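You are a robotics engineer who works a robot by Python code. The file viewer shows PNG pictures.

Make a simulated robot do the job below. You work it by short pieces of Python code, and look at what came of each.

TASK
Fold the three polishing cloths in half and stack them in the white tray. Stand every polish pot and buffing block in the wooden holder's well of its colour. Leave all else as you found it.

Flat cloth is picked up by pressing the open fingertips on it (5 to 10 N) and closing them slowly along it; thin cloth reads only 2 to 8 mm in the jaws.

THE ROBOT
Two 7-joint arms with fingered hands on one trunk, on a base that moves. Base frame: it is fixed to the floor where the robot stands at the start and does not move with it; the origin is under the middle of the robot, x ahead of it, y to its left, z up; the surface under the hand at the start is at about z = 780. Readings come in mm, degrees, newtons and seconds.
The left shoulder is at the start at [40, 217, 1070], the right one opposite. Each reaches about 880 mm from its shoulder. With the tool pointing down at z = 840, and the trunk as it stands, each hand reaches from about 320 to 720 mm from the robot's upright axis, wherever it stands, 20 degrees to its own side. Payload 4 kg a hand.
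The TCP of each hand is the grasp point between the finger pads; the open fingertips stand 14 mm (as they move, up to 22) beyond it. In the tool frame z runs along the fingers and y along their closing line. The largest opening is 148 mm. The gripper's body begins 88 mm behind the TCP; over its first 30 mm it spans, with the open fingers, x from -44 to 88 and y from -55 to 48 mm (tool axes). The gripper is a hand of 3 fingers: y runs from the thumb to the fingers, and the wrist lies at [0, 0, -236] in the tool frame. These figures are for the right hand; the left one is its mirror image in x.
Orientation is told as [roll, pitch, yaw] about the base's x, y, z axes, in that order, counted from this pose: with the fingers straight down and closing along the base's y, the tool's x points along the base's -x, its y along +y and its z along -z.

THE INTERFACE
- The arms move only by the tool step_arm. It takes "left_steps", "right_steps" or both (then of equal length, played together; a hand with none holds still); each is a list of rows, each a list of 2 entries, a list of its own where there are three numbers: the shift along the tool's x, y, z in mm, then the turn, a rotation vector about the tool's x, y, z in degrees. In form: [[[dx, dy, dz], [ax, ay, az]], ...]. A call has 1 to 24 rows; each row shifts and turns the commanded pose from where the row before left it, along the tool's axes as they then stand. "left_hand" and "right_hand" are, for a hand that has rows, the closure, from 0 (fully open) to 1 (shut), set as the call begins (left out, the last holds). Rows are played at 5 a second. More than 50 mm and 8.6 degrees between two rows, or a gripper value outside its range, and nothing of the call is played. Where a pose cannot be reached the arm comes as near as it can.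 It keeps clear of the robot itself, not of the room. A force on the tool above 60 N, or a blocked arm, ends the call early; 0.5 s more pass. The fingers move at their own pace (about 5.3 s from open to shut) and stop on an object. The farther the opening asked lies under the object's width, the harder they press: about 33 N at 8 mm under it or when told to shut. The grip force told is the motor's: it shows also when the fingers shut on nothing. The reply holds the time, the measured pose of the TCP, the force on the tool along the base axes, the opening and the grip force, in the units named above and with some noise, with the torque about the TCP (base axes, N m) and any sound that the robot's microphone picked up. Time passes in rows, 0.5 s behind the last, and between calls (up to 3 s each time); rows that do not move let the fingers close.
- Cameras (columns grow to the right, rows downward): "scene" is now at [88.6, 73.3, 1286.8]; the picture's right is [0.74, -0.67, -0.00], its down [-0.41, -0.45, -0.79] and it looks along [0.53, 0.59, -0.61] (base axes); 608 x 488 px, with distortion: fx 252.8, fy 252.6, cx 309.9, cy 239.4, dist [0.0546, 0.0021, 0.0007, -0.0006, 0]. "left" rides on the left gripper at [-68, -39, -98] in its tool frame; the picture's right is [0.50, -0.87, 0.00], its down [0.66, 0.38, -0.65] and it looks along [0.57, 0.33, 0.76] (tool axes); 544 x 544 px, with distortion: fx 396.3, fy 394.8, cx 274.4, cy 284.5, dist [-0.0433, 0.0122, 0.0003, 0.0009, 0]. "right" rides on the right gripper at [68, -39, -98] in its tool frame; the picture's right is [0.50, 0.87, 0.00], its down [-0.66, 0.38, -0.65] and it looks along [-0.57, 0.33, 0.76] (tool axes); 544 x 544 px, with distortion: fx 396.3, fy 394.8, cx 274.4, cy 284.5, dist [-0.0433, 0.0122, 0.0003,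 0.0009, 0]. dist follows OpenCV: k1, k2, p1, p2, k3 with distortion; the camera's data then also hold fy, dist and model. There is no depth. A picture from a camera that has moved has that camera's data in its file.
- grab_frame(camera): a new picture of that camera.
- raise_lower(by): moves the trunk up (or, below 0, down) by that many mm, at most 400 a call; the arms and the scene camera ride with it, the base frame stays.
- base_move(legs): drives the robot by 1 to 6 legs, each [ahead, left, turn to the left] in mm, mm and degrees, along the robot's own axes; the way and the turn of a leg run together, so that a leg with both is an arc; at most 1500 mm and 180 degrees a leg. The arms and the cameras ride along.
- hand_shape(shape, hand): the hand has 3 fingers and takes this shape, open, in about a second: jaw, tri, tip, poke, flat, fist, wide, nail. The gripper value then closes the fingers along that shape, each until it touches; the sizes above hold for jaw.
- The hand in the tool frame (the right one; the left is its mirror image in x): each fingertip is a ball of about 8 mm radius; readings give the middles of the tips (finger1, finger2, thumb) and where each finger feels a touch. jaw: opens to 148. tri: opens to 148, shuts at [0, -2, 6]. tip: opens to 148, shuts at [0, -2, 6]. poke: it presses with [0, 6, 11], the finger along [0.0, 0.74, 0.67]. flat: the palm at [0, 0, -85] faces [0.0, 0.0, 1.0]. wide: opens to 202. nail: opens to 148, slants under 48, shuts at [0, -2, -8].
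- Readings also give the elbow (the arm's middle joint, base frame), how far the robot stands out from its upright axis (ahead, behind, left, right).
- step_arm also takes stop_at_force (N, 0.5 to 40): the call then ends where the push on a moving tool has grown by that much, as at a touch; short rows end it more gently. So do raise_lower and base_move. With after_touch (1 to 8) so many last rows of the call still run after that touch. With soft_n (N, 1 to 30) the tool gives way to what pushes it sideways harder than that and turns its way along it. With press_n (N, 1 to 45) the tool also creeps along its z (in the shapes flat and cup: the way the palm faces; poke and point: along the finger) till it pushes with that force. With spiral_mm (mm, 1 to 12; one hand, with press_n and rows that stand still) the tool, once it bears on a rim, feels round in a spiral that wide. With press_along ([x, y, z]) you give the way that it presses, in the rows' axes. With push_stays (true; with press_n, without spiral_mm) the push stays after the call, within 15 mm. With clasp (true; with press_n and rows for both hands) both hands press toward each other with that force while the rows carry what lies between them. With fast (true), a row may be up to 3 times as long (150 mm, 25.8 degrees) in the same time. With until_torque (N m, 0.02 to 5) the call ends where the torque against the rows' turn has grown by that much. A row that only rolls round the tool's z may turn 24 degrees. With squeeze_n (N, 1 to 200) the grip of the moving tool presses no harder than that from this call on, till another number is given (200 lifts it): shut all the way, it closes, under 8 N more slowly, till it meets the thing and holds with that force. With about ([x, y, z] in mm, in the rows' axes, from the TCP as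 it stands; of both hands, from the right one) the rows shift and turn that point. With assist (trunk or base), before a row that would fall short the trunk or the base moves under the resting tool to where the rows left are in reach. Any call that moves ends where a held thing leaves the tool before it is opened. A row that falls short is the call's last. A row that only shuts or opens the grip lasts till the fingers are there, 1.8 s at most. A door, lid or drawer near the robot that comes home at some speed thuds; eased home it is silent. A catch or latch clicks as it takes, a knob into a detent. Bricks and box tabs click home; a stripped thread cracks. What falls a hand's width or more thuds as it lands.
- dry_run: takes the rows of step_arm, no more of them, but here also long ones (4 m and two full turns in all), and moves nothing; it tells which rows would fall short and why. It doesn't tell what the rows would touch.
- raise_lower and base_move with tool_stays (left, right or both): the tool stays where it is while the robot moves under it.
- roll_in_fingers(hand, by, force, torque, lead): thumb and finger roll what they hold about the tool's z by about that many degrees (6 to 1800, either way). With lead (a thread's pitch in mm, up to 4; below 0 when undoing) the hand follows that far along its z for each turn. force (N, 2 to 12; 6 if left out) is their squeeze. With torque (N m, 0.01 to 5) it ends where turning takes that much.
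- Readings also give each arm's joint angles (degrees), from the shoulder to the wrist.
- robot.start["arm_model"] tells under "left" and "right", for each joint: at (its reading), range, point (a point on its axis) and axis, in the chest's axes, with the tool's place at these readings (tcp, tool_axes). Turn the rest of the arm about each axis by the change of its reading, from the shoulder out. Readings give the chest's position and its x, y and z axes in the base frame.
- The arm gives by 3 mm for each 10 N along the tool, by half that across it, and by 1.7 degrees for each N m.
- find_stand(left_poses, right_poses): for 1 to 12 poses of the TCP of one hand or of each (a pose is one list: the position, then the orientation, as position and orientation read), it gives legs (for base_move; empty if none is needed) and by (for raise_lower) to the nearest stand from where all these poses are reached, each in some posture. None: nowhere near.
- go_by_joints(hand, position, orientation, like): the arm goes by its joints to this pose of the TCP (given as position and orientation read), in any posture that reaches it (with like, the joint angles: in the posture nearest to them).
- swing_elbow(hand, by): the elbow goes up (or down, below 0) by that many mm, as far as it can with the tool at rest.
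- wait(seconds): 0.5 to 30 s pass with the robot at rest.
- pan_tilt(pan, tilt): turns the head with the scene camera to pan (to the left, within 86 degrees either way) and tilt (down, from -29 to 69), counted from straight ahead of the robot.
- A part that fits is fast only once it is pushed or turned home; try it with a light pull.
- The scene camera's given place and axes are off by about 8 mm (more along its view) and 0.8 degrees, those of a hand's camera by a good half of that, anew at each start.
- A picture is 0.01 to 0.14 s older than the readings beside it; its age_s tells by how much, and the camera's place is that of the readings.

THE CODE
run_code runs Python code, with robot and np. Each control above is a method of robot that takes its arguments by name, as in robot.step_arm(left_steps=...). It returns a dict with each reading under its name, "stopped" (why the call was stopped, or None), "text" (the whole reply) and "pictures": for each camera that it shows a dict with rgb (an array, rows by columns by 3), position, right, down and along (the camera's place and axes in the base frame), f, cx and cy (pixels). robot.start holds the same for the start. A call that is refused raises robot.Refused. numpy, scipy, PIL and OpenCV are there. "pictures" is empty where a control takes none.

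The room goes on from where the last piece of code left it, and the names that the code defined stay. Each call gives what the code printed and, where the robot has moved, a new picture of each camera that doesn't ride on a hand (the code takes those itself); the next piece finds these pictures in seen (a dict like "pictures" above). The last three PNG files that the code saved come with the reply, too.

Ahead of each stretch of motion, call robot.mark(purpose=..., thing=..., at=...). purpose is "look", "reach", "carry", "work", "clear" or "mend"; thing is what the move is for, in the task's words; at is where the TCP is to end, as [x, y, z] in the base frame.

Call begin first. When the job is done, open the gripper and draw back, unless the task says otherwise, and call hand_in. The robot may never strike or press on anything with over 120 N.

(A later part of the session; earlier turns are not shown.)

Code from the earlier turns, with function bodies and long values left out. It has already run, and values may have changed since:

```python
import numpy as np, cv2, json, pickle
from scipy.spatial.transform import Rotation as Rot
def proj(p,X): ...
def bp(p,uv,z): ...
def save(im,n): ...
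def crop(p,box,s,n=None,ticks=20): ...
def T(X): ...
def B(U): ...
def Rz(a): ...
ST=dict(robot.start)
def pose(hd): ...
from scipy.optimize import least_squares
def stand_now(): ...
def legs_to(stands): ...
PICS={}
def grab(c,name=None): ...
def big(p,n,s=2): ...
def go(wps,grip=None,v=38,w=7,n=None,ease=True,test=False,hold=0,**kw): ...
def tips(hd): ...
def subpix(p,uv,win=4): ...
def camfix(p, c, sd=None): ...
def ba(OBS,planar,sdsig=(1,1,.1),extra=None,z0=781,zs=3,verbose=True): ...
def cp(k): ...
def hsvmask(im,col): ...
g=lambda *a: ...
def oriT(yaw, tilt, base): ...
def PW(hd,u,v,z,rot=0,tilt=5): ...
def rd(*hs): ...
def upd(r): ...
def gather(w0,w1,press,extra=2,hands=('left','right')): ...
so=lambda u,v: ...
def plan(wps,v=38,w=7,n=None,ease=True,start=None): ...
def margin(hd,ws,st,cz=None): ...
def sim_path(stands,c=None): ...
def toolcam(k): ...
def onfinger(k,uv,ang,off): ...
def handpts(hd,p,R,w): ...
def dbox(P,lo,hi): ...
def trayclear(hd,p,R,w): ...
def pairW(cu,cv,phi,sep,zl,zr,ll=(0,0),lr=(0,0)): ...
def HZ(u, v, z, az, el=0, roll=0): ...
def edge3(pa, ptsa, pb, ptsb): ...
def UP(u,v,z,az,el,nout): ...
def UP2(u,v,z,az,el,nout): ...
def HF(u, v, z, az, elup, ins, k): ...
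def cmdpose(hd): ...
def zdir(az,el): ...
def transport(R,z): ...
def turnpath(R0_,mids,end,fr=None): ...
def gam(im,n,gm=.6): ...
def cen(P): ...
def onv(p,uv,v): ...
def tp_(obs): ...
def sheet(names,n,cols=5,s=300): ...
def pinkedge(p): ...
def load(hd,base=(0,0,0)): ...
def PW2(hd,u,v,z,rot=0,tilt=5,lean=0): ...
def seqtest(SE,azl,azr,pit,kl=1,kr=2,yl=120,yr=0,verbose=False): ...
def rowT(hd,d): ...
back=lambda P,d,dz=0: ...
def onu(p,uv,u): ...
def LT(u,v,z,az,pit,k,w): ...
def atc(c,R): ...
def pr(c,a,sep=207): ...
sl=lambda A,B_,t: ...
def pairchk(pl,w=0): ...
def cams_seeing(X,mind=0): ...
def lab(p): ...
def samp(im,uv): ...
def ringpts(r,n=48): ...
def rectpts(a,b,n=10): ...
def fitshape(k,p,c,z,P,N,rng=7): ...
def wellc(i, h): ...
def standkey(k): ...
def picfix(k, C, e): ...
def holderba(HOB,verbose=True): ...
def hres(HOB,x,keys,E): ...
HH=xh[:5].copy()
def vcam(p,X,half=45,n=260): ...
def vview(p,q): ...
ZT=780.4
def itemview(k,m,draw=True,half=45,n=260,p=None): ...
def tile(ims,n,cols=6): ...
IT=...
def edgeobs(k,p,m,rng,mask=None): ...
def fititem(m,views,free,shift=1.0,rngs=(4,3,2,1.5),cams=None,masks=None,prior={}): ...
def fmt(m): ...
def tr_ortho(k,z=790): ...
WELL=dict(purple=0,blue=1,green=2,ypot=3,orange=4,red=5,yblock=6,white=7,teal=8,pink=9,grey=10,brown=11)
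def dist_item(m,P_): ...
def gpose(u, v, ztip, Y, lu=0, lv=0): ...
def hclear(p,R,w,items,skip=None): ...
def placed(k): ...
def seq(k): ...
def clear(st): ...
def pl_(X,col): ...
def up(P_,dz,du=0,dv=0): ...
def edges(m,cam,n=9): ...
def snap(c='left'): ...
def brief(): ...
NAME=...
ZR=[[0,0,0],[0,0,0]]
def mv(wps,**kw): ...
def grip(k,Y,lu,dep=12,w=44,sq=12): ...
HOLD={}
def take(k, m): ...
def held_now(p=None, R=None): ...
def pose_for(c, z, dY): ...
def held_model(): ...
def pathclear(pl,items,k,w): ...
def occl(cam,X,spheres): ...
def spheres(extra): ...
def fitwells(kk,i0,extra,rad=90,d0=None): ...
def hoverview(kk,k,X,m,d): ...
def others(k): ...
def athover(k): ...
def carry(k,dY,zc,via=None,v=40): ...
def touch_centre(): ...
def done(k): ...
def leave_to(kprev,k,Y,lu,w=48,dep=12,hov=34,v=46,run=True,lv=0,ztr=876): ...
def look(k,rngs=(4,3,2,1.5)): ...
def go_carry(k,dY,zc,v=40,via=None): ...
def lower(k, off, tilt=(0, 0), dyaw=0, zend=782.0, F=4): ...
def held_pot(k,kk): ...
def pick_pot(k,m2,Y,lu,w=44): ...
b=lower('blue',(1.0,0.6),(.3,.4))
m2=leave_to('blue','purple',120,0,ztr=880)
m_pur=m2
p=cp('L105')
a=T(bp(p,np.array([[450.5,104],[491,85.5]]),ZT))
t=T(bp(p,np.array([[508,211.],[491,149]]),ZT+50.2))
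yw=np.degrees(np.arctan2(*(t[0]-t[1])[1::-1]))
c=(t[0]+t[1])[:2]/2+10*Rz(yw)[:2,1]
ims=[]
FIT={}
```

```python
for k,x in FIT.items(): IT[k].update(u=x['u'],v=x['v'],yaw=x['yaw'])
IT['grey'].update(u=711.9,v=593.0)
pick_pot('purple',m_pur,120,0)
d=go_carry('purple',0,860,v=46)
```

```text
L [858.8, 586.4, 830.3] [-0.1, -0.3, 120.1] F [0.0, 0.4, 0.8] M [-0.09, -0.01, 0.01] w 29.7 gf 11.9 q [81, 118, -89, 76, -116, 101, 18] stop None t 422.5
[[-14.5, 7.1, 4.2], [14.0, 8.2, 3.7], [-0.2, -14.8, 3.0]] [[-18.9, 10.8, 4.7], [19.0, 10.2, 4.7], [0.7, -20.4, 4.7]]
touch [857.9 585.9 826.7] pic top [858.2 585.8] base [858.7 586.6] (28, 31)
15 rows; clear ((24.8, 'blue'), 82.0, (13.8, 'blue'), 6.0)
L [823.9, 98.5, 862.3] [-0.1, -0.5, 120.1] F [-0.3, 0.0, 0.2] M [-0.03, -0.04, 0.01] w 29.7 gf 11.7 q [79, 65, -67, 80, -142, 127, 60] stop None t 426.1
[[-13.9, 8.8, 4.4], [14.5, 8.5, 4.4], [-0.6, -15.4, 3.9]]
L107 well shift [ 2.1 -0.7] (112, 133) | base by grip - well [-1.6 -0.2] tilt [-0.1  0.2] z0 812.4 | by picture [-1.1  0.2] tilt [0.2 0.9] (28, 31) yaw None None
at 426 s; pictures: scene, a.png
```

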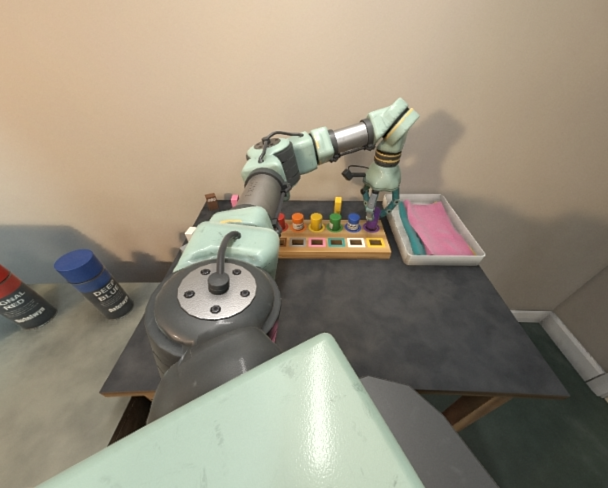

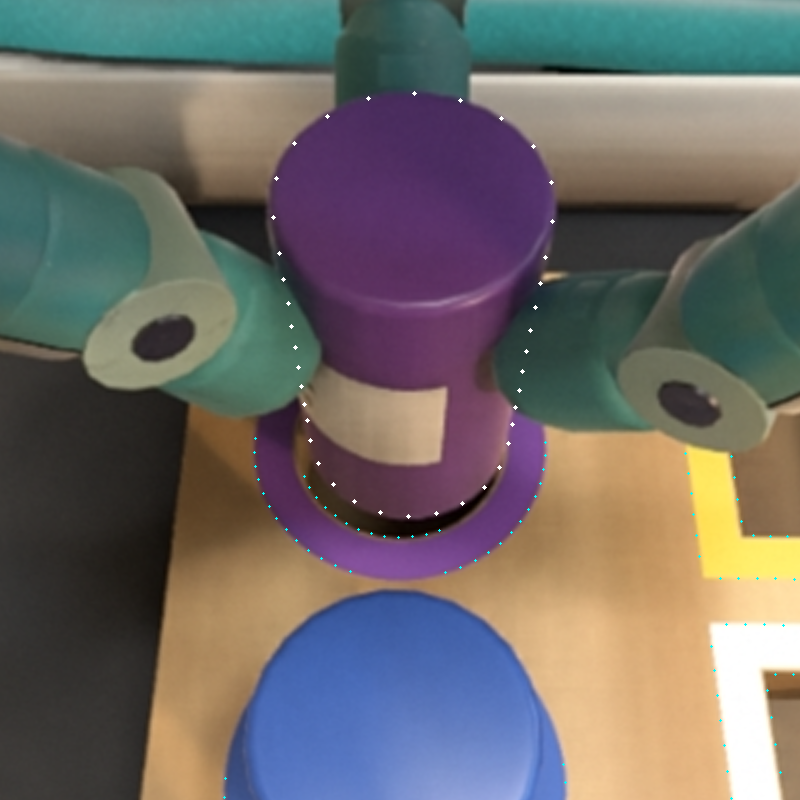

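```python
b=lower('purple',(-.9,0.2),(.1,.3))
assert b[2]<788
done('purple')
m=IT['brown'];Yb=(m['yaw']-150)%360;print(Yb,[(lu,hclear(*gpose(m['u'],m['v'],ZT+m['h']-11,Yb,lu),44,others('brown'))) for lu in (-4,-5,-6)])
m2=leave_to('purple','brown',Yb,-5,w=46,dep=11,ztr=880);print(T(ST['left_elbow']))
```

```text
L [825.6, 98.7, 837.3] [0.2, -0.1, 120.1] F [0.1, 0.1, 0.9] M [-0.12, 0.02, 0.01] w 29.4 gf 12.6 q [74, 65, -65, 80, -141, 123, 62] stop stopped in row 5 (left hand): the force on the tool changed by as much as was asked; the commanded pose now lies on the row's line, as far along as the tool got t 428.3
foot z 787.4 off line [0.7 0.1] [[-15.3, 8.4, 4.5], [13.7, 7.2, 3.6], [0.1, -14.9, 4.4]]
150.8755818970098 [(-4, (('pink', 29.0), 8.3)), (-5, (('pink', 29.0), 12.5)), (-6, (('pink', 28.9), 16.7))]
14 rows; clear ((15.4, 'purple'), 12.5, None, None) | at grip (('pink', 28.6), 12.5)
L [950.6, 604.2, 860.0] [-2.6, 4.3, 150.4] F [-0.3, -0.1, 0.5] M [-0.02, -0.04, 0.01] w 47.3 gf 0.1 q [73, 104, -79, 44, -115, 101, 31] stop None t 432.8
L108 {'u': 928.1, 'v': 600.7, 'yaw': -144.2} was {'u': 949.6, 'v': 604.6, 'yaw': -59.1} (9, 15)
[ 647.  584. 1098.]
at 433 s; pictures: scene, a.png
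```

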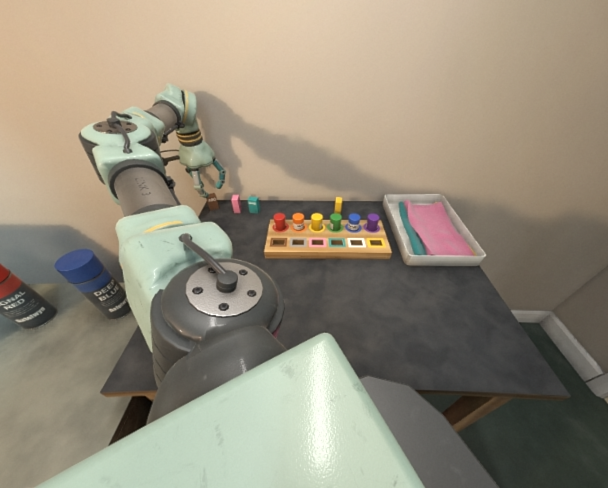

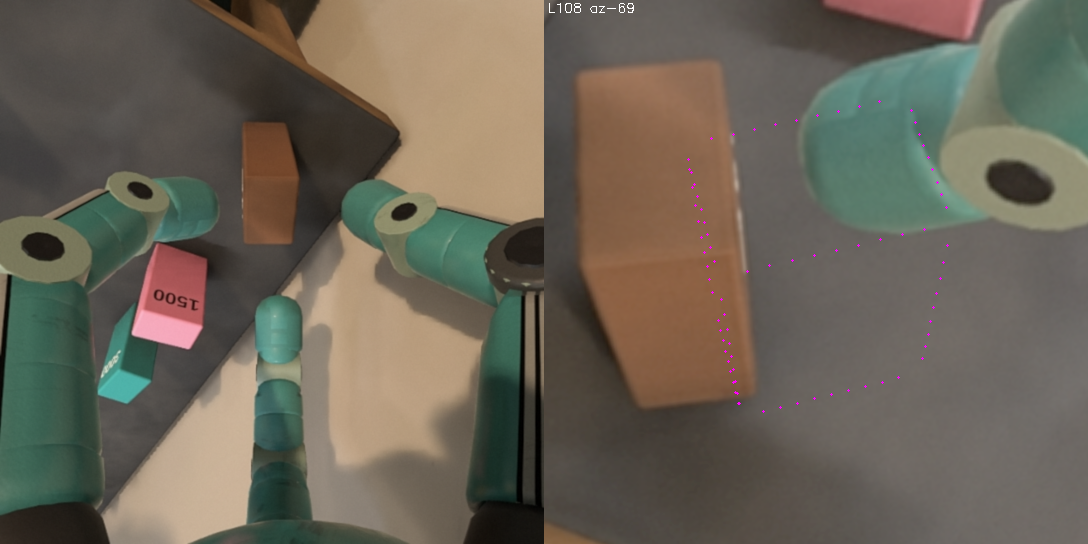

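```python
def boxR(m):
    a=np.array([-m.get('su',0),-m.get('sv',0),m['h']]);a/=np.linalg.norm(a)
    return Rot.from_rotvec(np.cross([0,0,1],a)).as_matrix()@Rz(m['yaw'])
def boxpts(m,L):
    R=boxR(m);top=np.array([m['u'],m['v'],m.get('z0',ZT)+m['h']]);return top+(L-[0,0,m['h']])@R.T
def boxedges(m,cam,n=12,bev=.9):
    # local sample points on visible edges (rounded by bev) with their direction
    R=boxR(m);c=R.T@(T(cam)-boxpts(m,np.zeros(3)));hs=np.array([m['a'],m['b'],m['h']/2]);o=np.array([0,0,m['h']/2]);P_=[];D_=[];S_=[]
    for ax in range(3):
        i,j=[x for x in range(3) if x!=ax]
        for si in (-1,1):
            for sj in (-1,1):
                vi=si*(c[i]-o[i])>hs[i];vj=sj*(c[j]-o[j])>hs[j]
                if not(vi or vj): continue
                for t in np.linspace(-.85,.85,n):
                    X=o.copy();X[ax]+=t*hs[ax];X[i]+=si*(hs[i]-bev);X[j]+=sj*(hs[j]-bev);e=np.eye(3)[ax]
                    if vi and vj: nn=np.zeros(3);nn[i]=si*.707;nn[j]=sj*.707
                    else: nn=np.cross(X-c,e);nn/=np.linalg.norm(nn);nn*=np.sign(nn[i]*si+nn[j]*sj)
                    P_.append(X+bev*nn);D_.append(e);S_.append(not(vi and vj))
    return np.array(P_),np.array(D_),np.array(S_)
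def fitblock(m,kk,free=('u','v','yaw'),prior={},rngs=(4,2.5,1.5,1.),mask=True):
    m=dict(m);m.setdefault('z0',ZT);m.setdefault('su',0);m.setdefault('sv',0);m0=dict(m);cam=cp(kk);im=lab(PICS[kk])
    ppm=cam['f']/np.linalg.norm(T(cam['position'])-[m['u'],m['v'],m['z0']+35]);sp=spheres([]);sp=(sp[0],sp[1]-2.)
    for rg in rngs:
        L,D_,S_=boxedges(m,cam['position']);X=boxpts(m,L);ok=~occl(cam,X,sp) if mask else np.ones(len(X),bool);L,D_,S_,X=L[ok],D_[ok],S_[ok],X[ok]
        uv=proj(cam,B(X));tg=proj(cam,B(boxpts(m,L+D_)))-uv;tg/=np.linalg.norm(tg,axis=1)[:,None];N=tg[:,::-1]*[1,-1]
        t=np.arange(-rg*ppm,rg*ppm+.01,.25);A=uv[:,None]+N[:,None]*t[None,:,None]
        f=lambda s:np.mean([samp(im,(A+s*N[:,None]+x*tg[:,None]).reshape(-1,2)) for x in (-1.5,0,1.5)],0)
        G=np.linalg.norm(f(1.)-f(-1.),axis=1).reshape(len(L),-1);i=G.argmax(1);w=np.maximum(G-.7*G.max(1,keepdims=True),0)*(abs(t[None]-t[i][:,None])<2.5);off=(w*t).sum(1)/(w.sum(1)+1e-9)
        g=(G.max(1)>3)&(abs(off)<rg*ppm-.6)&(uv>3).all(1)&(uv<540).all(1);O=uv+N*off[:,None];wt=np.where(S_,1/.5,1/1.2)
        def r_(x):
            mm=dict(m);mm.update(zip(free,x));return np.r_[(((proj(cam,B(boxpts(mm,L)))-O)*N).sum(1)*wt)[g],[(mm[a]-m0[a])/s*3 for a,s in prior.items()]]
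        s=least_squares(r_,[m[a] for a in free],loss='cauchy',f_scale=1.5);m.update(zip(free,s.x))
    m['inl']=(int((abs(s.fun[:g.sum()])<1.5).sum()),int(g.sum()),len(L));return m
def blockview(kk,m,n=544,half=40,X=None):
    p=cp(kk);q=vcam(p,[m['u'],m['v'],m.get('z0',ZT)+m['h']/2-(8 if X is not None else 0)],half,n);im=vview(p,q);im=(np.clip(im/255.,0,1)**.8*255).astype(np.uint8)
    for x,y in proj(q,B(boxpts(m,boxedges(m,p['position'])[0]))): cv2.circle(im,(int(round(x)),int(round(y))),1,(255,0,255),-1)
    if X is not None:
        for x,y in proj(q,B(X)): cv2.circle(im,(int(round(x)),int(round(y))),1,(0,90,255),-1)
    return im
def sm(m): return {a:round(float(m[a]),1) for a in ('u','v','yaw','z0','su','sv','h','a','b') if a in m},m.get('inl')
def look(k,kk=None):
    m=IT[k];kk=kk or snap();m2=fitblock(m,kk);print(kk,sm(m2),'was',sm(m))
    save(np.hstack([PICS[kk]['rgb'],blockview(kk,m2)]),'a.png');return m2
m2=look('brown','L108')
print(sm(fitblock(m2,'L108',('u','v','yaw','a','b','h'),rngs=(1.5,1))))
print(sm(fitblock(IT['pink'],'L108')),sm(fitblock(IT['teal'],'L108')))
```

```text
L108 ({'u': 948.8, 'v': 604.6, 'yaw': -62.4, 'z0': 780.4, 'su': 0.0, 'sv': 0.0, 'h': 50.2, 'a': 15.0, 'b': 10.0}, (92, 104, 108)) was ({'u': 949.6, 'v': 604.6, 'yaw': -59.1, 'h': 50.2, 'a': 15.0, 'b': 10.0}, None)
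code192:26: RuntimeWarning: invalid value encountered in divide
  uv=proj(cam,B(X));tg=proj(cam,B(boxpts(m,L+D_)))-uv;tg/=np.linalg.norm(tg,axis=1)[:,None];N=tg[:,::-1]*[1,-1]
({'u': 949.1, 'v': 604.8, 'yaw': -62.6, 'z0': 780.4, 'su': 0.0, 'sv': 0.0, 'h': 1178.3, 'a': 15.0, 'b': 10.0}, (22, 26, 82))
({'u': 938.6, 'v': 522.7, 'yaw': 3.9, 'z0': 780.4, 'su': 0.0, 'sv': 0.0, 'h': 50.2, 'a': 15.0, 'b': 10.0}, (63, 66, 84)) ({'u': 934.0, 'v': 465.0, 'yaw': 79.7, 'z0': 780.4, 'su': 0.0, 'sv': 0.0, 'h': 50.2, 'a': 15.0, 'b': 10.0}, (84, 88, 101))
at 433 s; pictures: a.png
```

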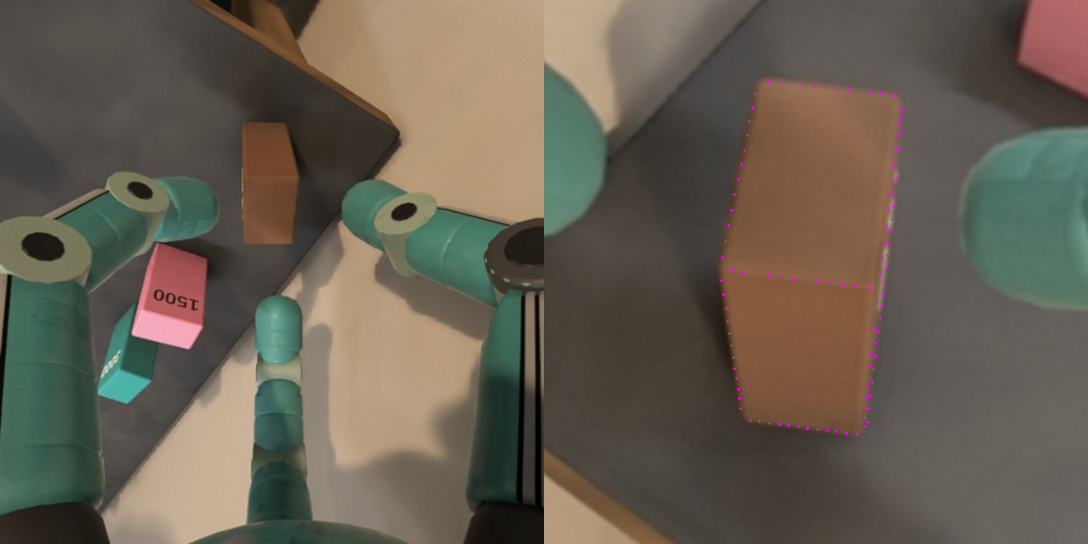

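```python
IT['pink'].update(u=938.8,v=522.9,yaw=3.7);IT['teal'].update(u=934.2,v=465.2,yaw=79.6)
def gblock(m,Y,lu,dep=11):
    e=Rz(Y+150)[:2,0]*2.2;return gpose(m['u']+e[0],m['v']+e[1],ZT+m['h']-dep,Y,lu)
def Yof(m,Y0): return Y0+((m['yaw']-150-Y0+90)%180-90)
def pick_block(k,m2,Y0,lu,w=38,dep=11,sq=12):
    IT[k].update(u=m2['u'],v=m2['v'],yaw=m2['yaw']);m=IT[k];Y=Yof(m,Y0);G=gblock(m,Y,lu,dep);print('Y',round(Y,1),hclear(*G,w,others(k)))
    robot.mark(purpose='reach',thing=NAME[k],at=G[0].tolist())
    r=mv([up(G,20),G],v=12,grip={'left':1-w/148});assert not r['stopped']
    r=upd(robot.step_arm(left_steps=[ZR],left_hand=1-12/148,squeeze_n=sq));brief();print(ST.get('left_touch'),np.round(ST['left_fingertips'],1).tolist())
    kk=snap();m3=fitblock(m,kk,('u','v','yaw','su','sv','z0'),prior=dict(z0=1.,su=4,sv=4),rngs=(3,2,1.2,1));print(sm(m3))
    save(np.hstack([PICS[kk]['rgb'],blockview(kk,m3)]),'a.png');return m3
m3=pick_block('brown',m2,150,-5)
```

```text
Y 147.6 (('pink', 27.0), 12.2)
L [949.0, 602.4, 825.2] [-2.7, 4.2, 147.8] F [-0.2, -0.3, 0.5] M [0.01, -0.02, 0.02] w 23.8 gf 11.5 q [77, 104, -89, 45, -108, 94, 32] stop None t 435.5
[[-12.8, 4.4, 5.1], [11.0, 6.2, 4.4], [-3.5, -13.2, 5.3]] [[-16.1, 8.6, 5.8], [14.9, 9.1, 5.1], [-0.4, -18.7, 6.2]]
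({'u': 949.0, 'v': 603.5, 'yaw': -61.8, 'z0': 780.6, 'su': 0.1, 'sv': 2.9, 'h': 50.2, 'a': 15.0, 'b': 10.0}, (70, 80, 83))
at 435 s; pictures: scene, a.png
```

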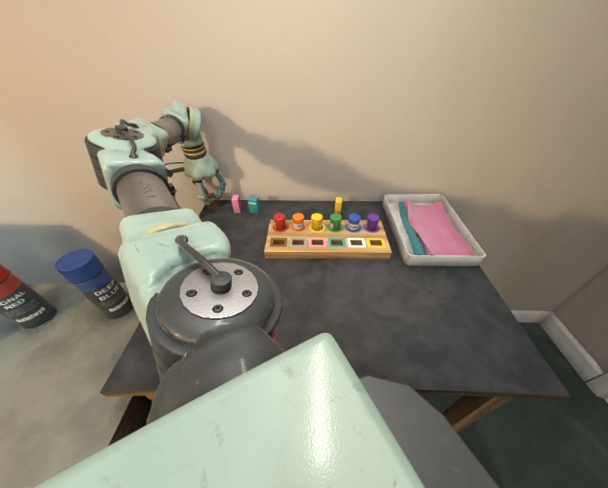

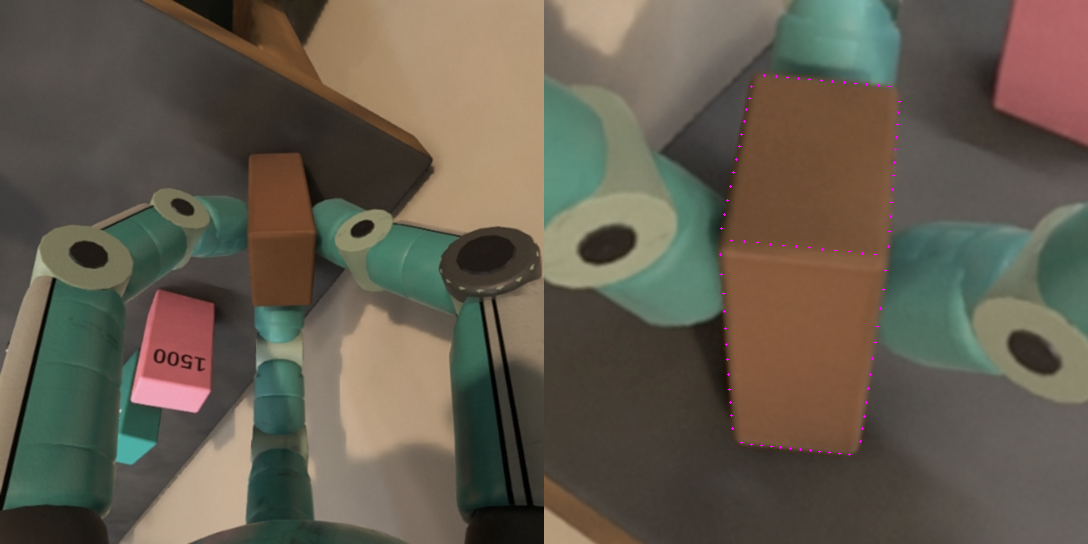

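```python
def take(k,m):
    p,R=pose('left');a=B([-m.get('su',0),-m.get('sv',0),m['h']]);a/=np.linalg.norm(a)
    HOLD.update(k=k,m=dict(m),p=p,R=R,U=Rot.from_rotvec(np.cross(a,[0,0,1])).as_matrix())
def held_now(p=None,R=None):
    if p is None: p,R=pose('left')
    m=HOLD['m'];D=R@HOLD['R'].T;z0=m.get('z0',ZT)
    b=p+D@(B([m['u']+m.get('su',0),m['v']+m.get('sv',0),z0])-HOLD['p']);t=p+D@(B([m['u'],m['v'],z0+m['h']])-HOLD['p'])
    x=T(D@B(Rz(m.get('yaw',0))[:,0]))
    return T(b),T(t),np.degrees(np.arctan2(x[1],x[0]))
def pose_for(c,z,dY):
    m=HOLD['m'];D=Rz(dY)@HOLD['U'];return B([c[0],c[1],z])-D@(B([m['u']+m.get('su',0),m['v']+m.get('sv',0),m.get('z0',ZT)])-HOLD['p']),D@HOLD['R']
def athover(k):
    kk=snap();m=held_model();ex=[m]+list(others(k).values())
    d,inl,X=fitwells(kk,WELL[k],ex)
    m2=fitblock(m,kk,('u','v','yaw','su','sv','z0'),prior=dict(z0=.7,su=3,sv=3),rngs=(2.5,1.5,1.,1.))
    c=wellc(WELL[k],HH)+d;f=lambda m:np.array([m['u']+m['su'],m['v']+m['sv']])-c
    dy=(90+HH[2]-m2['yaw']+90)%180-90
    print(kk,'well shift',d.round(2),inl,'| by grip',f(m).round(2),'tilt',np.round([m['su'],m['sv']],2),'z0',round(m['z0'],1),'yaw',round(m['yaw'],1),'| by picture',f(m2).round(2),'tilt',np.round([m2['su'],m2['sv']],2),'z0',round(m2['z0'],1),'dyaw',round(dy,2),m2['inl'])
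    save(blockview(kk,m2,900,56,X),'a.png');HOLD.update(d=d,hm=m,hm2=m2,off=f(m2),tilt=np.array([m2['su'],m2['sv']])*46/50.2,dy=dy,kk=kk);return d
def dYof(m,Y):
    az=m['yaw']+180*round((Y+150-m['yaw'])/180);return 270+HH[2]-az
take('brown',m3);dY=dYof(m3,147.6);print(dY);DW=np.array([2.3,-.3])
d=go_carry('brown',dY,848,v=44)
```

```text
-27.912700661635597
10 rows; clear ((24.3, 'red'), 12.4, (18.7, 'red'), 6.0)
L [755.9, 366.9, 857.6] [0.2, 6.1, 120.3] F [-0.1, 0.1, 0.2] M [-0.03, -0.02, 0.01] w 23.5 gf 12.0 q [84, 114, -82, 119, -119, 101, 66] stop None t 438.0
[[-13.5, 3.7, 4.8], [10.4, 6.1, 4.3], [-2.8, -13.2, 4.6]]
L110 well shift [ 2.  -0.1] (56, 63) | by grip [-0.4 -0.4] tilt [ 0.1 -0.2] z0 812.9 yaw -89.5 | by picture [-0.4 -0.2] tilt [-0.1  0.4] z0 812.9 dyaw -0.99 (60, 69, 83)
at 438 s; pictures: scene, a.png
```

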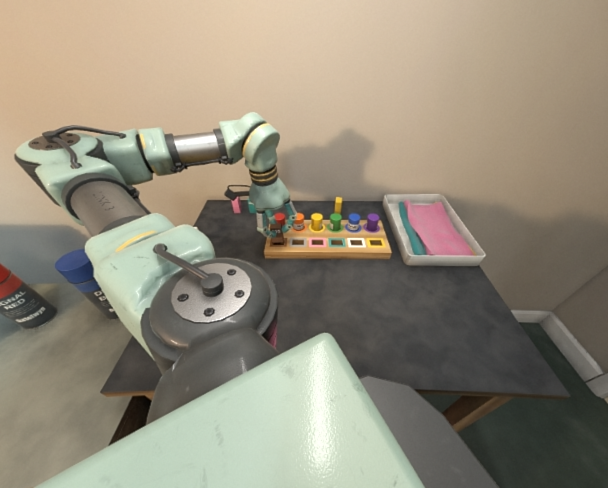

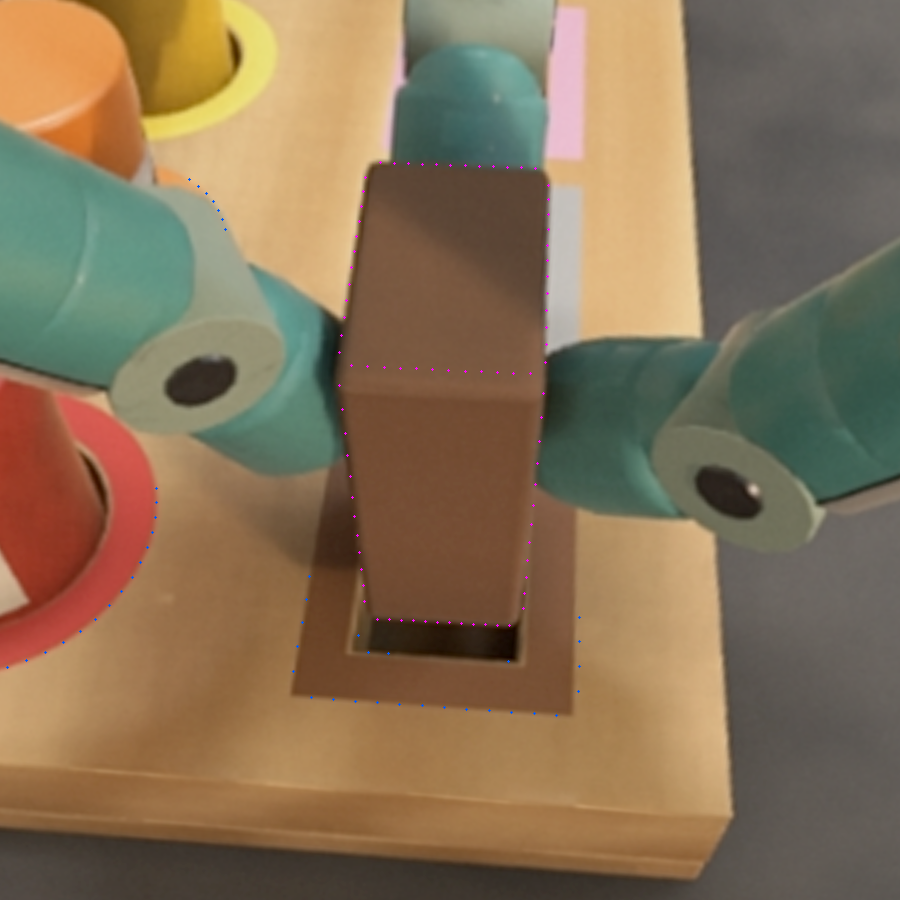

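```python
def profile(kk,m,ext=5):
    # colour along the block's middle line, from the far top edge to the near foot edge; x in mm along the model's surface
    cam=cp(kk);c=boxR(m).T@(T(cam['position'])-boxpts(m,np.zeros(3)));s=np.sign(c[0]);x=np.arange(-ext,30+m['h']+ext,.1);out=[]
    for y in (-6,-3,0,3,6):
        L=np.where((x<30)[:,None],np.c_[s*(x-15),0*x+y,0*x+m['h']],np.c_[0*x+s*15,0*x+y,m['h']-(x-30)]);out.append(samp(lab(PICS[kk]),proj(cam,B(boxpts(m,L)))))
    return x,np.mean(out,0)
def plotprof(lst,name):
    im=np.full((220*len(lst),1000,3),255,np.uint8)
    for j,(kk,m) in enumerate(lst):
        x,pr=profile(kk,m)
        for xx in (0,30,30+m['h']): cv2.line(im,(int((xx+5)*11),j*220),(int((xx+5)*11),j*220+210),(180,180,180),1)
        for ch,col in enumerate(((0,0,0),(255,0,0),(0,0,255))):
            y=pr[:,ch];y=(y-y.min())/(np.ptp(y)+1e-6);cv2.polylines(im,[np.c_[(x+5)*11,j*220+205-y*195].astype(np.int32)],False,col,1)
        cv2.putText(im,kk,(100,j*220+20),0,.6,(0,120,0),1)
    save(im,name)
m0=dict(IT['brown'],z0=ZT,su=0,sv=0)
mu=fitblock(m0,'L109',('u','v','yaw','z0'),rngs=(3,2,1.2,1));print(sm(mu))
plotprof([('L108',m0),('L109',m3),('L109',mu),('L110',HOLD['hm2'])],'a.png')
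tile([blockview('L108',m0,500,36),blockview('L109',m3,500,36),blockview('L109',mu,500,36)],'b.png',3)
```

```text
({'u': 947.6, 'v': 606.4, 'yaw': -63.0, 'z0': 783.1, 'su': 0.0, 'sv': 0.0, 'h': 50.2, 'a': 15.0, 'b': 10.0}, (69, 101, 108))
at 438 s; pictures: a.png, b.png
```

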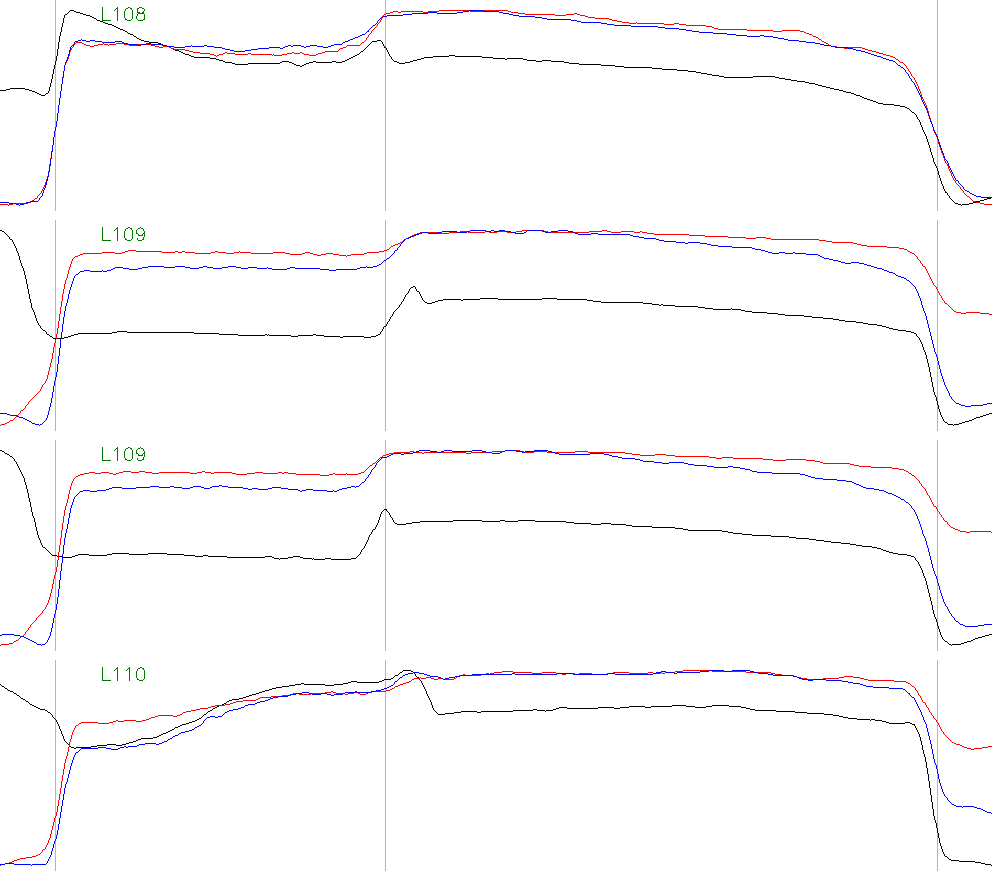

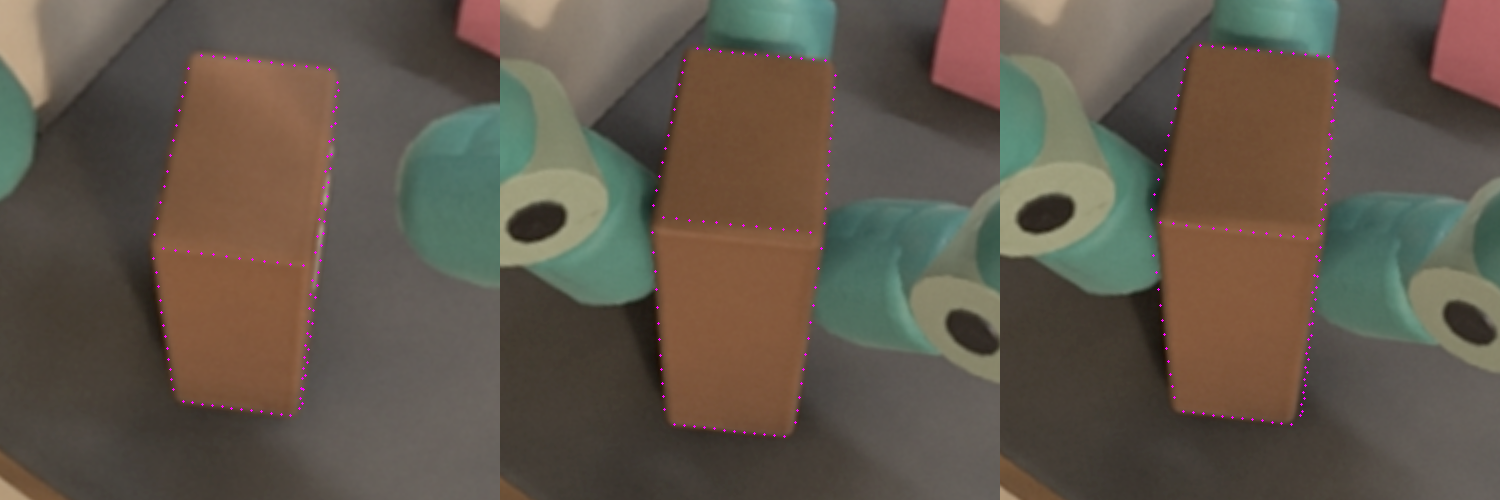

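```python
def bandend(kk,m):
    x,pr=profile(kk,m);s=(x>26)&(x<38);g=np.gradient(cv2.GaussianBlur(pr[:,:1].astype(np.float32),(1,0),sigmaX=0,sigmaY=2).ravel());return round(x[s][g[s].argmin()]-30,1)
print('standing',bandend('L108',m0),sm(fitblock(m0,'L108',('u','v','yaw','b','su','sv'),rngs=(1.2,1))),sm(fitblock(m0,'L108',('u','v','yaw','b','z0'),rngs=(1.2,1))))
for kk,mm in (('L109',m3),('L110',HOLD['hm2'])):
    for dz in (-1,0,1,2,3,4):
        x=dict(mm);x['z0']+=dz;e=T(cp(kk)['position'])[:2]-[x['u'],x['v']];e/=np.linalg.norm(e);x['u']+=e[0]*dz*1.1;x['v']+=e[1]*dz*1.1;x['su']-=e[0]*dz*.7;x['sv']-=e[1]*dz*.7
        x=fitblock(x,kk,('u','v','yaw','b','su','sv'),rngs=(1.5,1,1));print(kk,sm(x),round(x['b'],2),'band',bandend(kk,x),'foot',np.round([x['u']+x['su'],x['v']+x['sv']],1))
print(wellc(11,HH)+HOLD['d'])
```

```text
standing 0.1 ({'u': 948.8, 'v': 604.4, 'yaw': -62.5, 'z0': 780.4, 'su': 0.1, 'sv': 0.3, 'h': 50.2, 'a': 15.0, 'b': 5644.2}, (0, 0, 84)) ({'u': 948.8, 'v': 604.4, 'yaw': -60.4, 'z0': 780.3, 'su': 0.0, 'sv': 0.0, 'h': 50.2, 'a': 15.0, 'b': 10.6}, (65, 89, 108))
L109 ({'u': 949.8, 'v': 602.9, 'yaw': -62.8, 'z0': 779.6, 'su': -0.9, 'sv': 2.8, 'h': 50.2, 'a': 15.0, 'b': 2045.7}, (20, 32, 84)) 2045.74 band 3.5 foot [948.9 605.7]
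L109 ({'u': 949.0, 'v': 603.5, 'yaw': -61.8, 'z0': 780.6, 'su': 0.1, 'sv': 2.9, 'h': 50.2, 'a': 15.0, 'b': -7874.7}, (0, 0, 132)) -7874.7 band 3.3 foot [949.1 606.4]
L109 ({'u': 948.5, 'v': 604.4, 'yaw': -61.6, 'z0': 781.6, 'su': 0.3, 'sv': 2.2, 'h': 50.2, 'a': 15.0, 'b': 66464.8}, (0, 0, 84)) 66464.8 band 2.6 foot [948.8 606.6]
L109 ({'u': 947.9, 'v': 605.8, 'yaw': -61.6, 'z0': 782.6, 'su': 0.7, 'sv': 1.7, 'h': 50.2, 'a': 15.0, 'b': -219.5}, (1, 1, 132)) -219.49 band 1.4 foot [948.6 607.5]
L109 ({'u': 946.3, 'v': 606.3, 'yaw': -59.5, 'z0': 783.6, 'su': 4.3, 'sv': 2.1, 'h': 50.2, 'a': 15.0, 'b': 38.6}, (12, 21, 84)) 38.62 band 0.3 foot [950.6 608.4]
L109 ({'u': 977.4, 'v': 623.5, 'yaw': -62.3, 'z0': 784.6, 'su': 0.7, 'sv': -0.4, 'h': 50.2, 'a': 15.0, 'b': -81.8}, (14, 21, 132)) -81.76 band 7.3 foot [978.1 623.1]
L110 ({'u': 757.2, 'v': 366.3, 'yaw': -88.4, 'z0': 811.9, 'su': 0.1, 'sv': 1.6, 'h': 50.2, 'a': 15.0, 'b': -25373.4}, (0, 0, 132)) -25373.36 band 5.1 foot [757.3 367.9]
L110 ({'u': 756.7, 'v': 367.8, 'yaw': -88.7, 'z0': 812.9, 'su': -0.0, 'sv': 0.4, 'h': 50.2, 'a': 15.0, 'b': 39776.5}, (0, 0, 84)) 39776.49 band 4.0 foot [756.7 368.2]
L110 ({'u': 755.1, 'v': 369.5, 'yaw': -86.0, 'z0': 813.9, 'su': 1.8, 'sv': -1.0, 'h': 50.2, 'a': 15.0, 'b': -2566.4}, (15, 19, 83)) -2566.43 band 2.5 foot [756.9 368.5]
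L110 ({'u': 770.2, 'v': 370.9, 'yaw': -87.8, 'z0': 814.9, 'su': 2.1, 'sv': -1.6, 'h': 50.2, 'a': 15.0, 'b': 107.3}, (5, 5, 74)) 107.26 band -1.4 foot [772.3 369.3]
L110 ({'u': 756.7, 'v': 373.2, 'yaw': -88.9, 'z0': 815.9, 'su': -0.7, 'sv': -3.0, 'h': 50.2, 'a': 15.0, 'b': 173.8}, (2, 2, 79)) 173.81 band -0.5 foot [756.  370.1]
L110 ({'u': 756.4, 'v': 373.1, 'yaw': -91.3, 'z0': 816.9, 'su': -0.5, 'sv': -3.7, 'h': 50.2, 'a': 15.0, 'b': 184.4}, (1, 1, 78)) 184.39 band -0.0 foot [755.9 369.4]
[757.1 368.4]
at 438 s; pictures: none, as the robot has not moved
```

```python
def silfit(m,kk,free,prior={},rngs=(1.5,1.,1.),bev=1.5):
    # silhouette edges only, sizes may be free
    m=dict(m);m0=dict(m);cam=cp(kk);im=lab(PICS[kk]);ppm=cam['f']/np.linalg.norm(T(cam['position'])-[m['u'],m['v'],m['z0']+35]);sp=spheres([]);sp=(sp[0],sp[1]-2.)
    for rg in rngs:
        L,D_,S_=boxedges(m,cam['position'],n=16,bev=bev);L,D_=L[S_],D_[S_];X=boxpts(m,L)
        uv=proj(cam,B(X));tg=proj(cam,B(boxpts(m,L+D_)))-uv;tg/=np.linalg.norm(tg,axis=1)[:,None];N=tg[:,::-1]*[1,-1]
        t=np.arange(-rg*ppm,rg*ppm+.01,.2);A=uv[:,None]+N[:,None]*t[None,:,None]
        f=lambda s:np.mean([samp(im,(A+s*N[:,None]+x*tg[:,None]).reshape(-1,2)) for x in (-1.5,0,1.5)],0)
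        G=np.linalg.norm((f(1.)-f(-1.))*[.5,1,1],axis=1).reshape(len(L),-1);i=G.argmax(1);w=np.maximum(G-.7*G.max(1,keepdims=True),0)*(abs(t[None]-t[i][:,None])<2.5);off=(w*t).sum(1)/(w.sum(1)+1e-9)
        g=(G.max(1)>3)&(abs(off)<rg*ppm-.6);O=uv+N*off[:,None];mc=dict(m)
        def r_(x):
            mm=dict(m);mm.update(zip(free,x));LL=L+np.sign(L)*[mm['a']-mc['a'],mm['b']-mc['b'],0]*(1-D_)
            return np.r_[(((proj(cam,B(boxpts(mm,LL)))-O)*N).sum(1)/.4)[g],[(mm[a]-m0[a])/s*3 for a,s in prior.items()]]
        s=least_squares(r_,[m[a] for a in free],loss='cauchy',f_scale=1.5);m.update(zip(free,s.x))
    m['inl']=(int((abs(s.fun[:g.sum()])<1.5).sum()),int(g.sum()),len(L));return m
x=silfit(m0,'L108',('u','v','yaw','b','su','sv'));print('standing',sm(x),round(x['b'],2),bandend('L108',x))
x=silfit(m0,'L108',('u','v','yaw','b','z0'));print('standing',sm(x),round(x['b'],2),bandend('L108',x))
for kk,mm in (('L109',m3),('L110',HOLD['hm2'])):
    for dz in (0,1,2,3):
        x=dict(mm);x['z0']+=dz;e=T(cp(kk)['position'])[:2]-[x['u'],x['v']];e/=np.linalg.norm(e);x['u']+=e[0]*dz*1.1;x['v']+=e[1]*dz*1.1;x['su']-=e[0]*dz*.7;x['sv']-=e[1]*dz*.7
        x=silfit(x,kk,('u','v','yaw','b','su','sv'));print(kk,sm(x),round(x['b'],2),'band',bandend(kk,x),'foot',np.round([x['u']+x['su'],x['v']+x['sv']],1))
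```

```text
standing ({'u': 949.6, 'v': 603.9, 'yaw': -63.0, 'z0': 780.4, 'su': -0.8, 'sv': 1.1, 'h': 50.2, 'a': 15.0, 'b': 9.9}, (95, 96, 96)) 9.88 2.3
standing ({'u': 948.3, 'v': 605.6, 'yaw': -62.7, 'z0': 782.7, 'su': 0.0, 'sv': 0.0, 'h': 50.2, 'a': 15.0, 'b': 9.7}, (94, 96, 96)) 9.74 0.2
L109 ({'u': 949.6, 'v': 602.6, 'yaw': -61.2, 'z0': 780.6, 'su': -0.5, 'sv': 4.5, 'h': 50.2, 'a': 15.0, 'b': 10.0}, (83, 96, 96)) 10.0 band 4.9 foot [949.  607.1]
L109 ({'u': 948.8, 'v': 603.8, 'yaw': -61.3, 'z0': 781.6, 'su': 0.1, 'sv': 3.4, 'h': 50.2, 'a': 15.0, 'b': 9.9}, (86, 96, 96)) 9.89 band 3.7 foot [948.8 607.2]
L109 ({'u': 948.0, 'v': 605.1, 'yaw': -61.3, 'z0': 782.6, 'su': 0.6, 'sv': 2.3, 'h': 50.2, 'a': 15.0, 'b': 9.8}, (92, 96, 96)) 9.78 band 2.5 foot [948.6 607.4]
L109 ({'u': 947.3, 'v': 606.2, 'yaw': -61.4, 'z0': 783.6, 'su': 1.1, 'sv': 1.3, 'h': 50.2, 'a': 15.0, 'b': 9.7}, (96, 96, 96)) 9.66 band 1.3 foot [948.4 607.5]
L110 ({'u': 756.8, 'v': 367.0, 'yaw': -88.9, 'z0': 812.9, 'su': -0.1, 'sv': 1.7, 'h': 50.2, 'a': 15.0, 'b': 10.1}, (72, 96, 96)) 10.09 band 5.2 foot [756.8 368.7]
L110 ({'u': 756.7, 'v': 368.6, 'yaw': -88.8, 'z0': 813.9, 'su': 0.1, 'sv': 0.4, 'h': 50.2, 'a': 15.0, 'b': 9.9}, (75, 95, 96)) 9.95 band 3.9 foot [756.8 369. ]
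L110 ({'u': 756.6, 'v': 370.2, 'yaw': -88.7, 'z0': 814.9, 'su': 0.3, 'sv': -0.9, 'h': 50.2, 'a': 15.0, 'b': 9.8}, (78, 93, 96)) 9.82 band 2.6 foot [756.9 369.3]
L110 ({'u': 756.5, 'v': 371.8, 'yaw': -88.7, 'z0': 815.9, 'su': 0.4, 'sv': -2.1, 'h': 50.2, 'a': 15.0, 'b': 9.7}, (78, 96, 96)) 9.68 band 1.4 foot [756.9 369.7]
at 438 s; pictures: none, as the robot has not moved
```

```python
b=lower('brown',(-.2,.4),(0,-1.2),dyaw=-.8,zend=781)
kk=snap();save(blockview(kk,held_model(),800,56),'a.png')
```

```text
L [756.4, 365.9, 831.4] [-0.5, 4.7, 119.1] F [0.1, -0.3, 1.0] M [-0.05, 0.0, 0.01] w 24.4 gf 12.6 q [83, 113, -87, 119, -120, 97, 67] stop stopped in row 5 (left hand): the force on the tool changed by as much as was asked; the commanded pose now lies on the row's line, as far along as the tool got t 440.2
foot z 786.7 off line [0.3 0.5] [[-12.6, 4.4, 4.6], [11.2, 5.8, 3.7], [-2.7, -12.6, 4.7]]
at 440 s; pictures: scene, a.png
```

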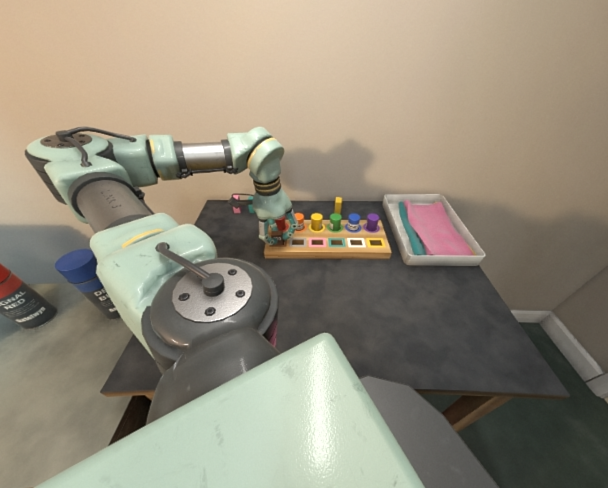

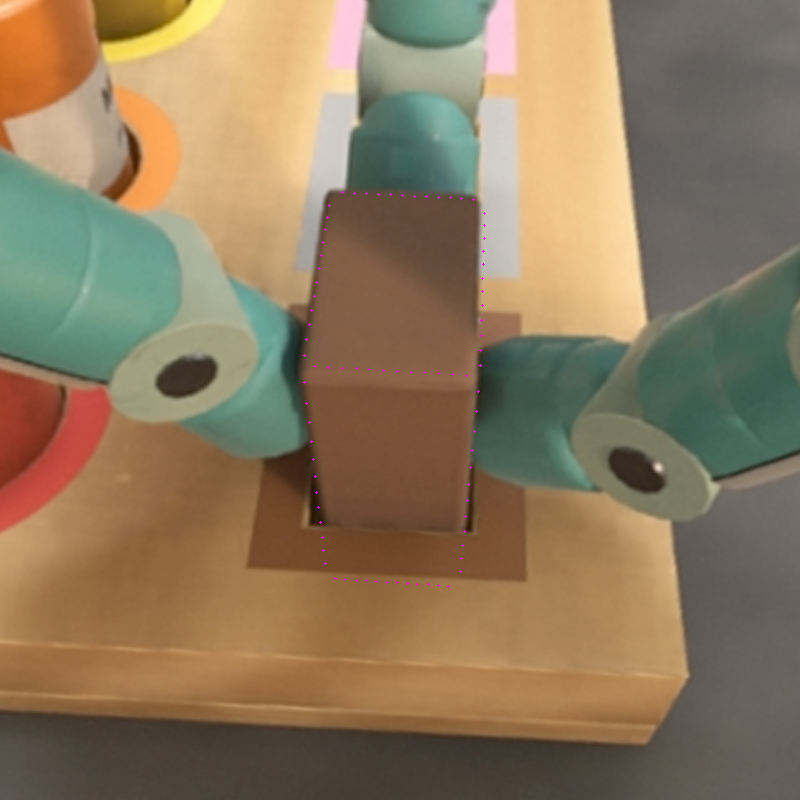

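```python
done('brown');print(hclear(*pose('left'),42,others('brown')))
m2=leave_to('brown','grey',Yof(IT['grey'],170),0,w=42,dep=11,hov=36,ztr=876);print(T(ST['left_elbow']))
```

```text
(('red', 9.9), 190.7)
9 rows; clear ((17.9, 'brown'), 197.1, None, None) | at grip (('white', 23.0), 229.1)
L [711.5, 592.8, 861.7] [0.1, 0.0, 170.1] F [0.0, -0.1, 0.3] M [0.0, 0.0, 0.02] w 41.2 gf 0.0 q [84, 141, -86, 110, -119, 107, 77] stop None t 443.7
L112 ({'u': 709.5, 'v': 592.0, 'yaw': -39.3, 'z0': 780.4, 'su': 0.0, 'sv': 0.0, 'h': 50.2, 'a': 15.0, 'b': 10.0}, (84, 84, 84)) was ({'u': 711.9, 'v': 593.0, 'yaw': -39.8, 'h': 50.2, 'a': 15.0, 'b': 10.0}, (206, 237))
[ 456.5  713.8 1104. ]
at 444 s; pictures: scene, a.png
```

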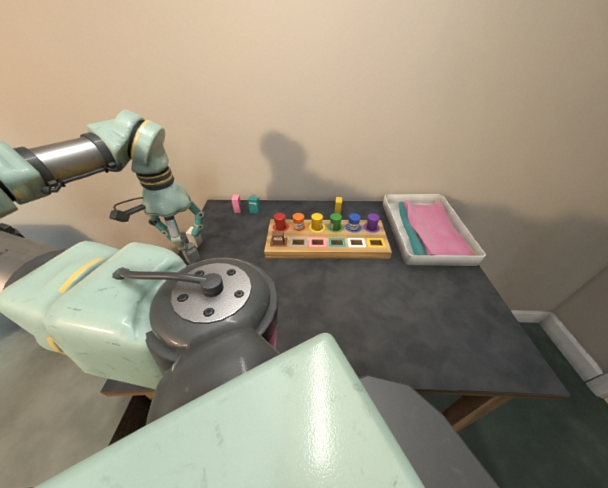

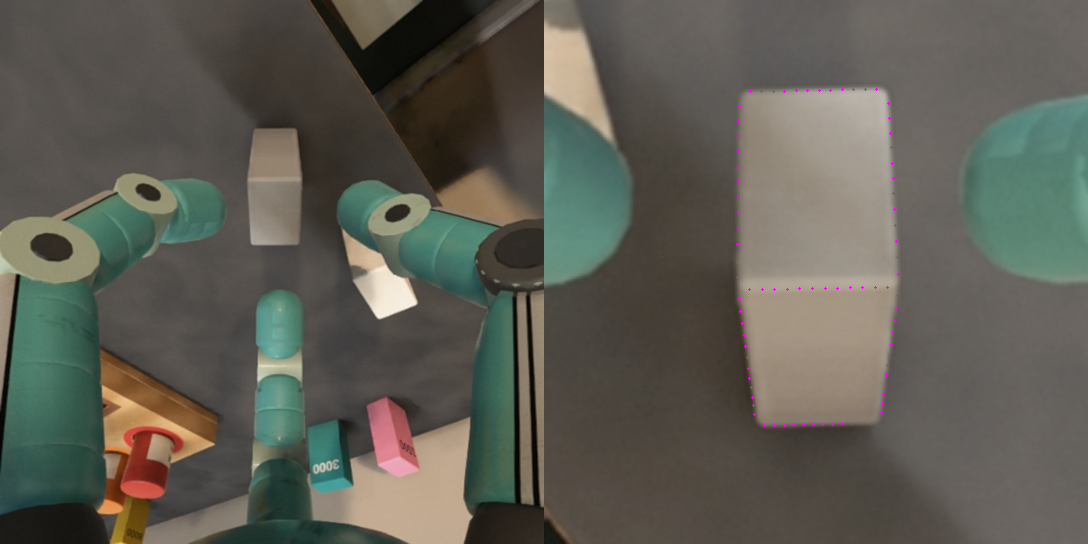

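```python
def inhand(m,kk):
    # pose of a held block: height chosen so that the near top edge also fits
    m=fitblock(m,kk,('u','v','yaw','su','sv','z0'),prior=dict(z0=.5,su=4,sv=4),rngs=(3,2,1.2,1));bd=bandend(kk,m)
    return m,bd
def pick_block(k,m2,Y0,lu,w=38,dep=11,sq=12):
    IT[k].update(u=m2['u'],v=m2['v'],yaw=m2['yaw']);m=IT[k];Y=Yof(m,Y0);G=gblock(m,Y,lu,dep);print('Y',round(Y,1),hclear(*G,w,others(k)))
    robot.mark(purpose='reach',thing=NAME[k],at=G[0].tolist())
    r=mv([up(G,20),G],v=12,grip={'left':1-w/148});assert not r['stopped']
    r=upd(robot.step_arm(left_steps=[ZR],left_hand=1-12/148,squeeze_n=sq));brief();print(ST.get('left_touch'))
    assert 19<ST['left_grip_width']<29 and all(x is not None for x in ST['left_touch'])
    kk=snap();m3,bd=inhand(dict(m,z0=ZT+1.2),kk);print(sm(m3),'band',bd)
    save(blockview(kk,m3),'b.png');assert m3['inl'][0]>40 and abs(m3['su'])+abs(m3['sv'])<7
    take(k,m3);return dYof(m3,Y)
dY=pick_block('grey',m2,170,0)
d=go_carry('grey',dY,850,v=44);print('band',bandend(HOLD['kk'],HOLD['hm2']))
```

```text
Y 170.7 (('white', 24.9), 229.8)
L [711.8, 590.4, 825.1] [0.0, 0.2, 171.1] F [-0.2, 0.0, 0.9] M [-0.03, -0.04, 0.02] w 22.4 gf 10.8 q [88, 140, -92, 111, -123, 104, 81] stop None t 446.1
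[[-12.8, 3.3, 5.1], [11.3, 5.7, 5.5], [-3.4, -12.6, 4.8]]
({'u': 710.9, 'v': 591.2, 'yaw': -39.5, 'z0': 779.7, 'su': -2.1, 'sv': 0.9, 'h': 50.2, 'a': 15.0, 'b': 10.0}, (72, 82, 82)) band 2.7
10 rows; clear ((24.6, 'orange'), 187.0, (9.4, 'brown'), 6.0)
L [756.6, 312.5, 857.6] [0.6, 2.6, 120.8] F [-0.2, 0.1, 0.3] M [-0.04, -0.04, 0.01] w 22.4 gf 12.3 q [74, 104, -74, 116, -119, 104, 73] stop None t 448.7
[[-13.5, 3.8, 4.8], [10.8, 6.3, 5.1], [-3.3, -13.1, 5.5]]
L114 well shift [ 2.2 -0.2] (68, 76) | by grip [-1.1 -0.2] tilt [-0.1  0.1] z0 812.1 yaw -89.8 | by picture [-1.6 -0.5] tilt [-0.8  0.4] z0 812.1 dyaw -0.14 (60, 66, 82)
band 4.0
at 449 s; pictures: scene, b.png, a.png
```

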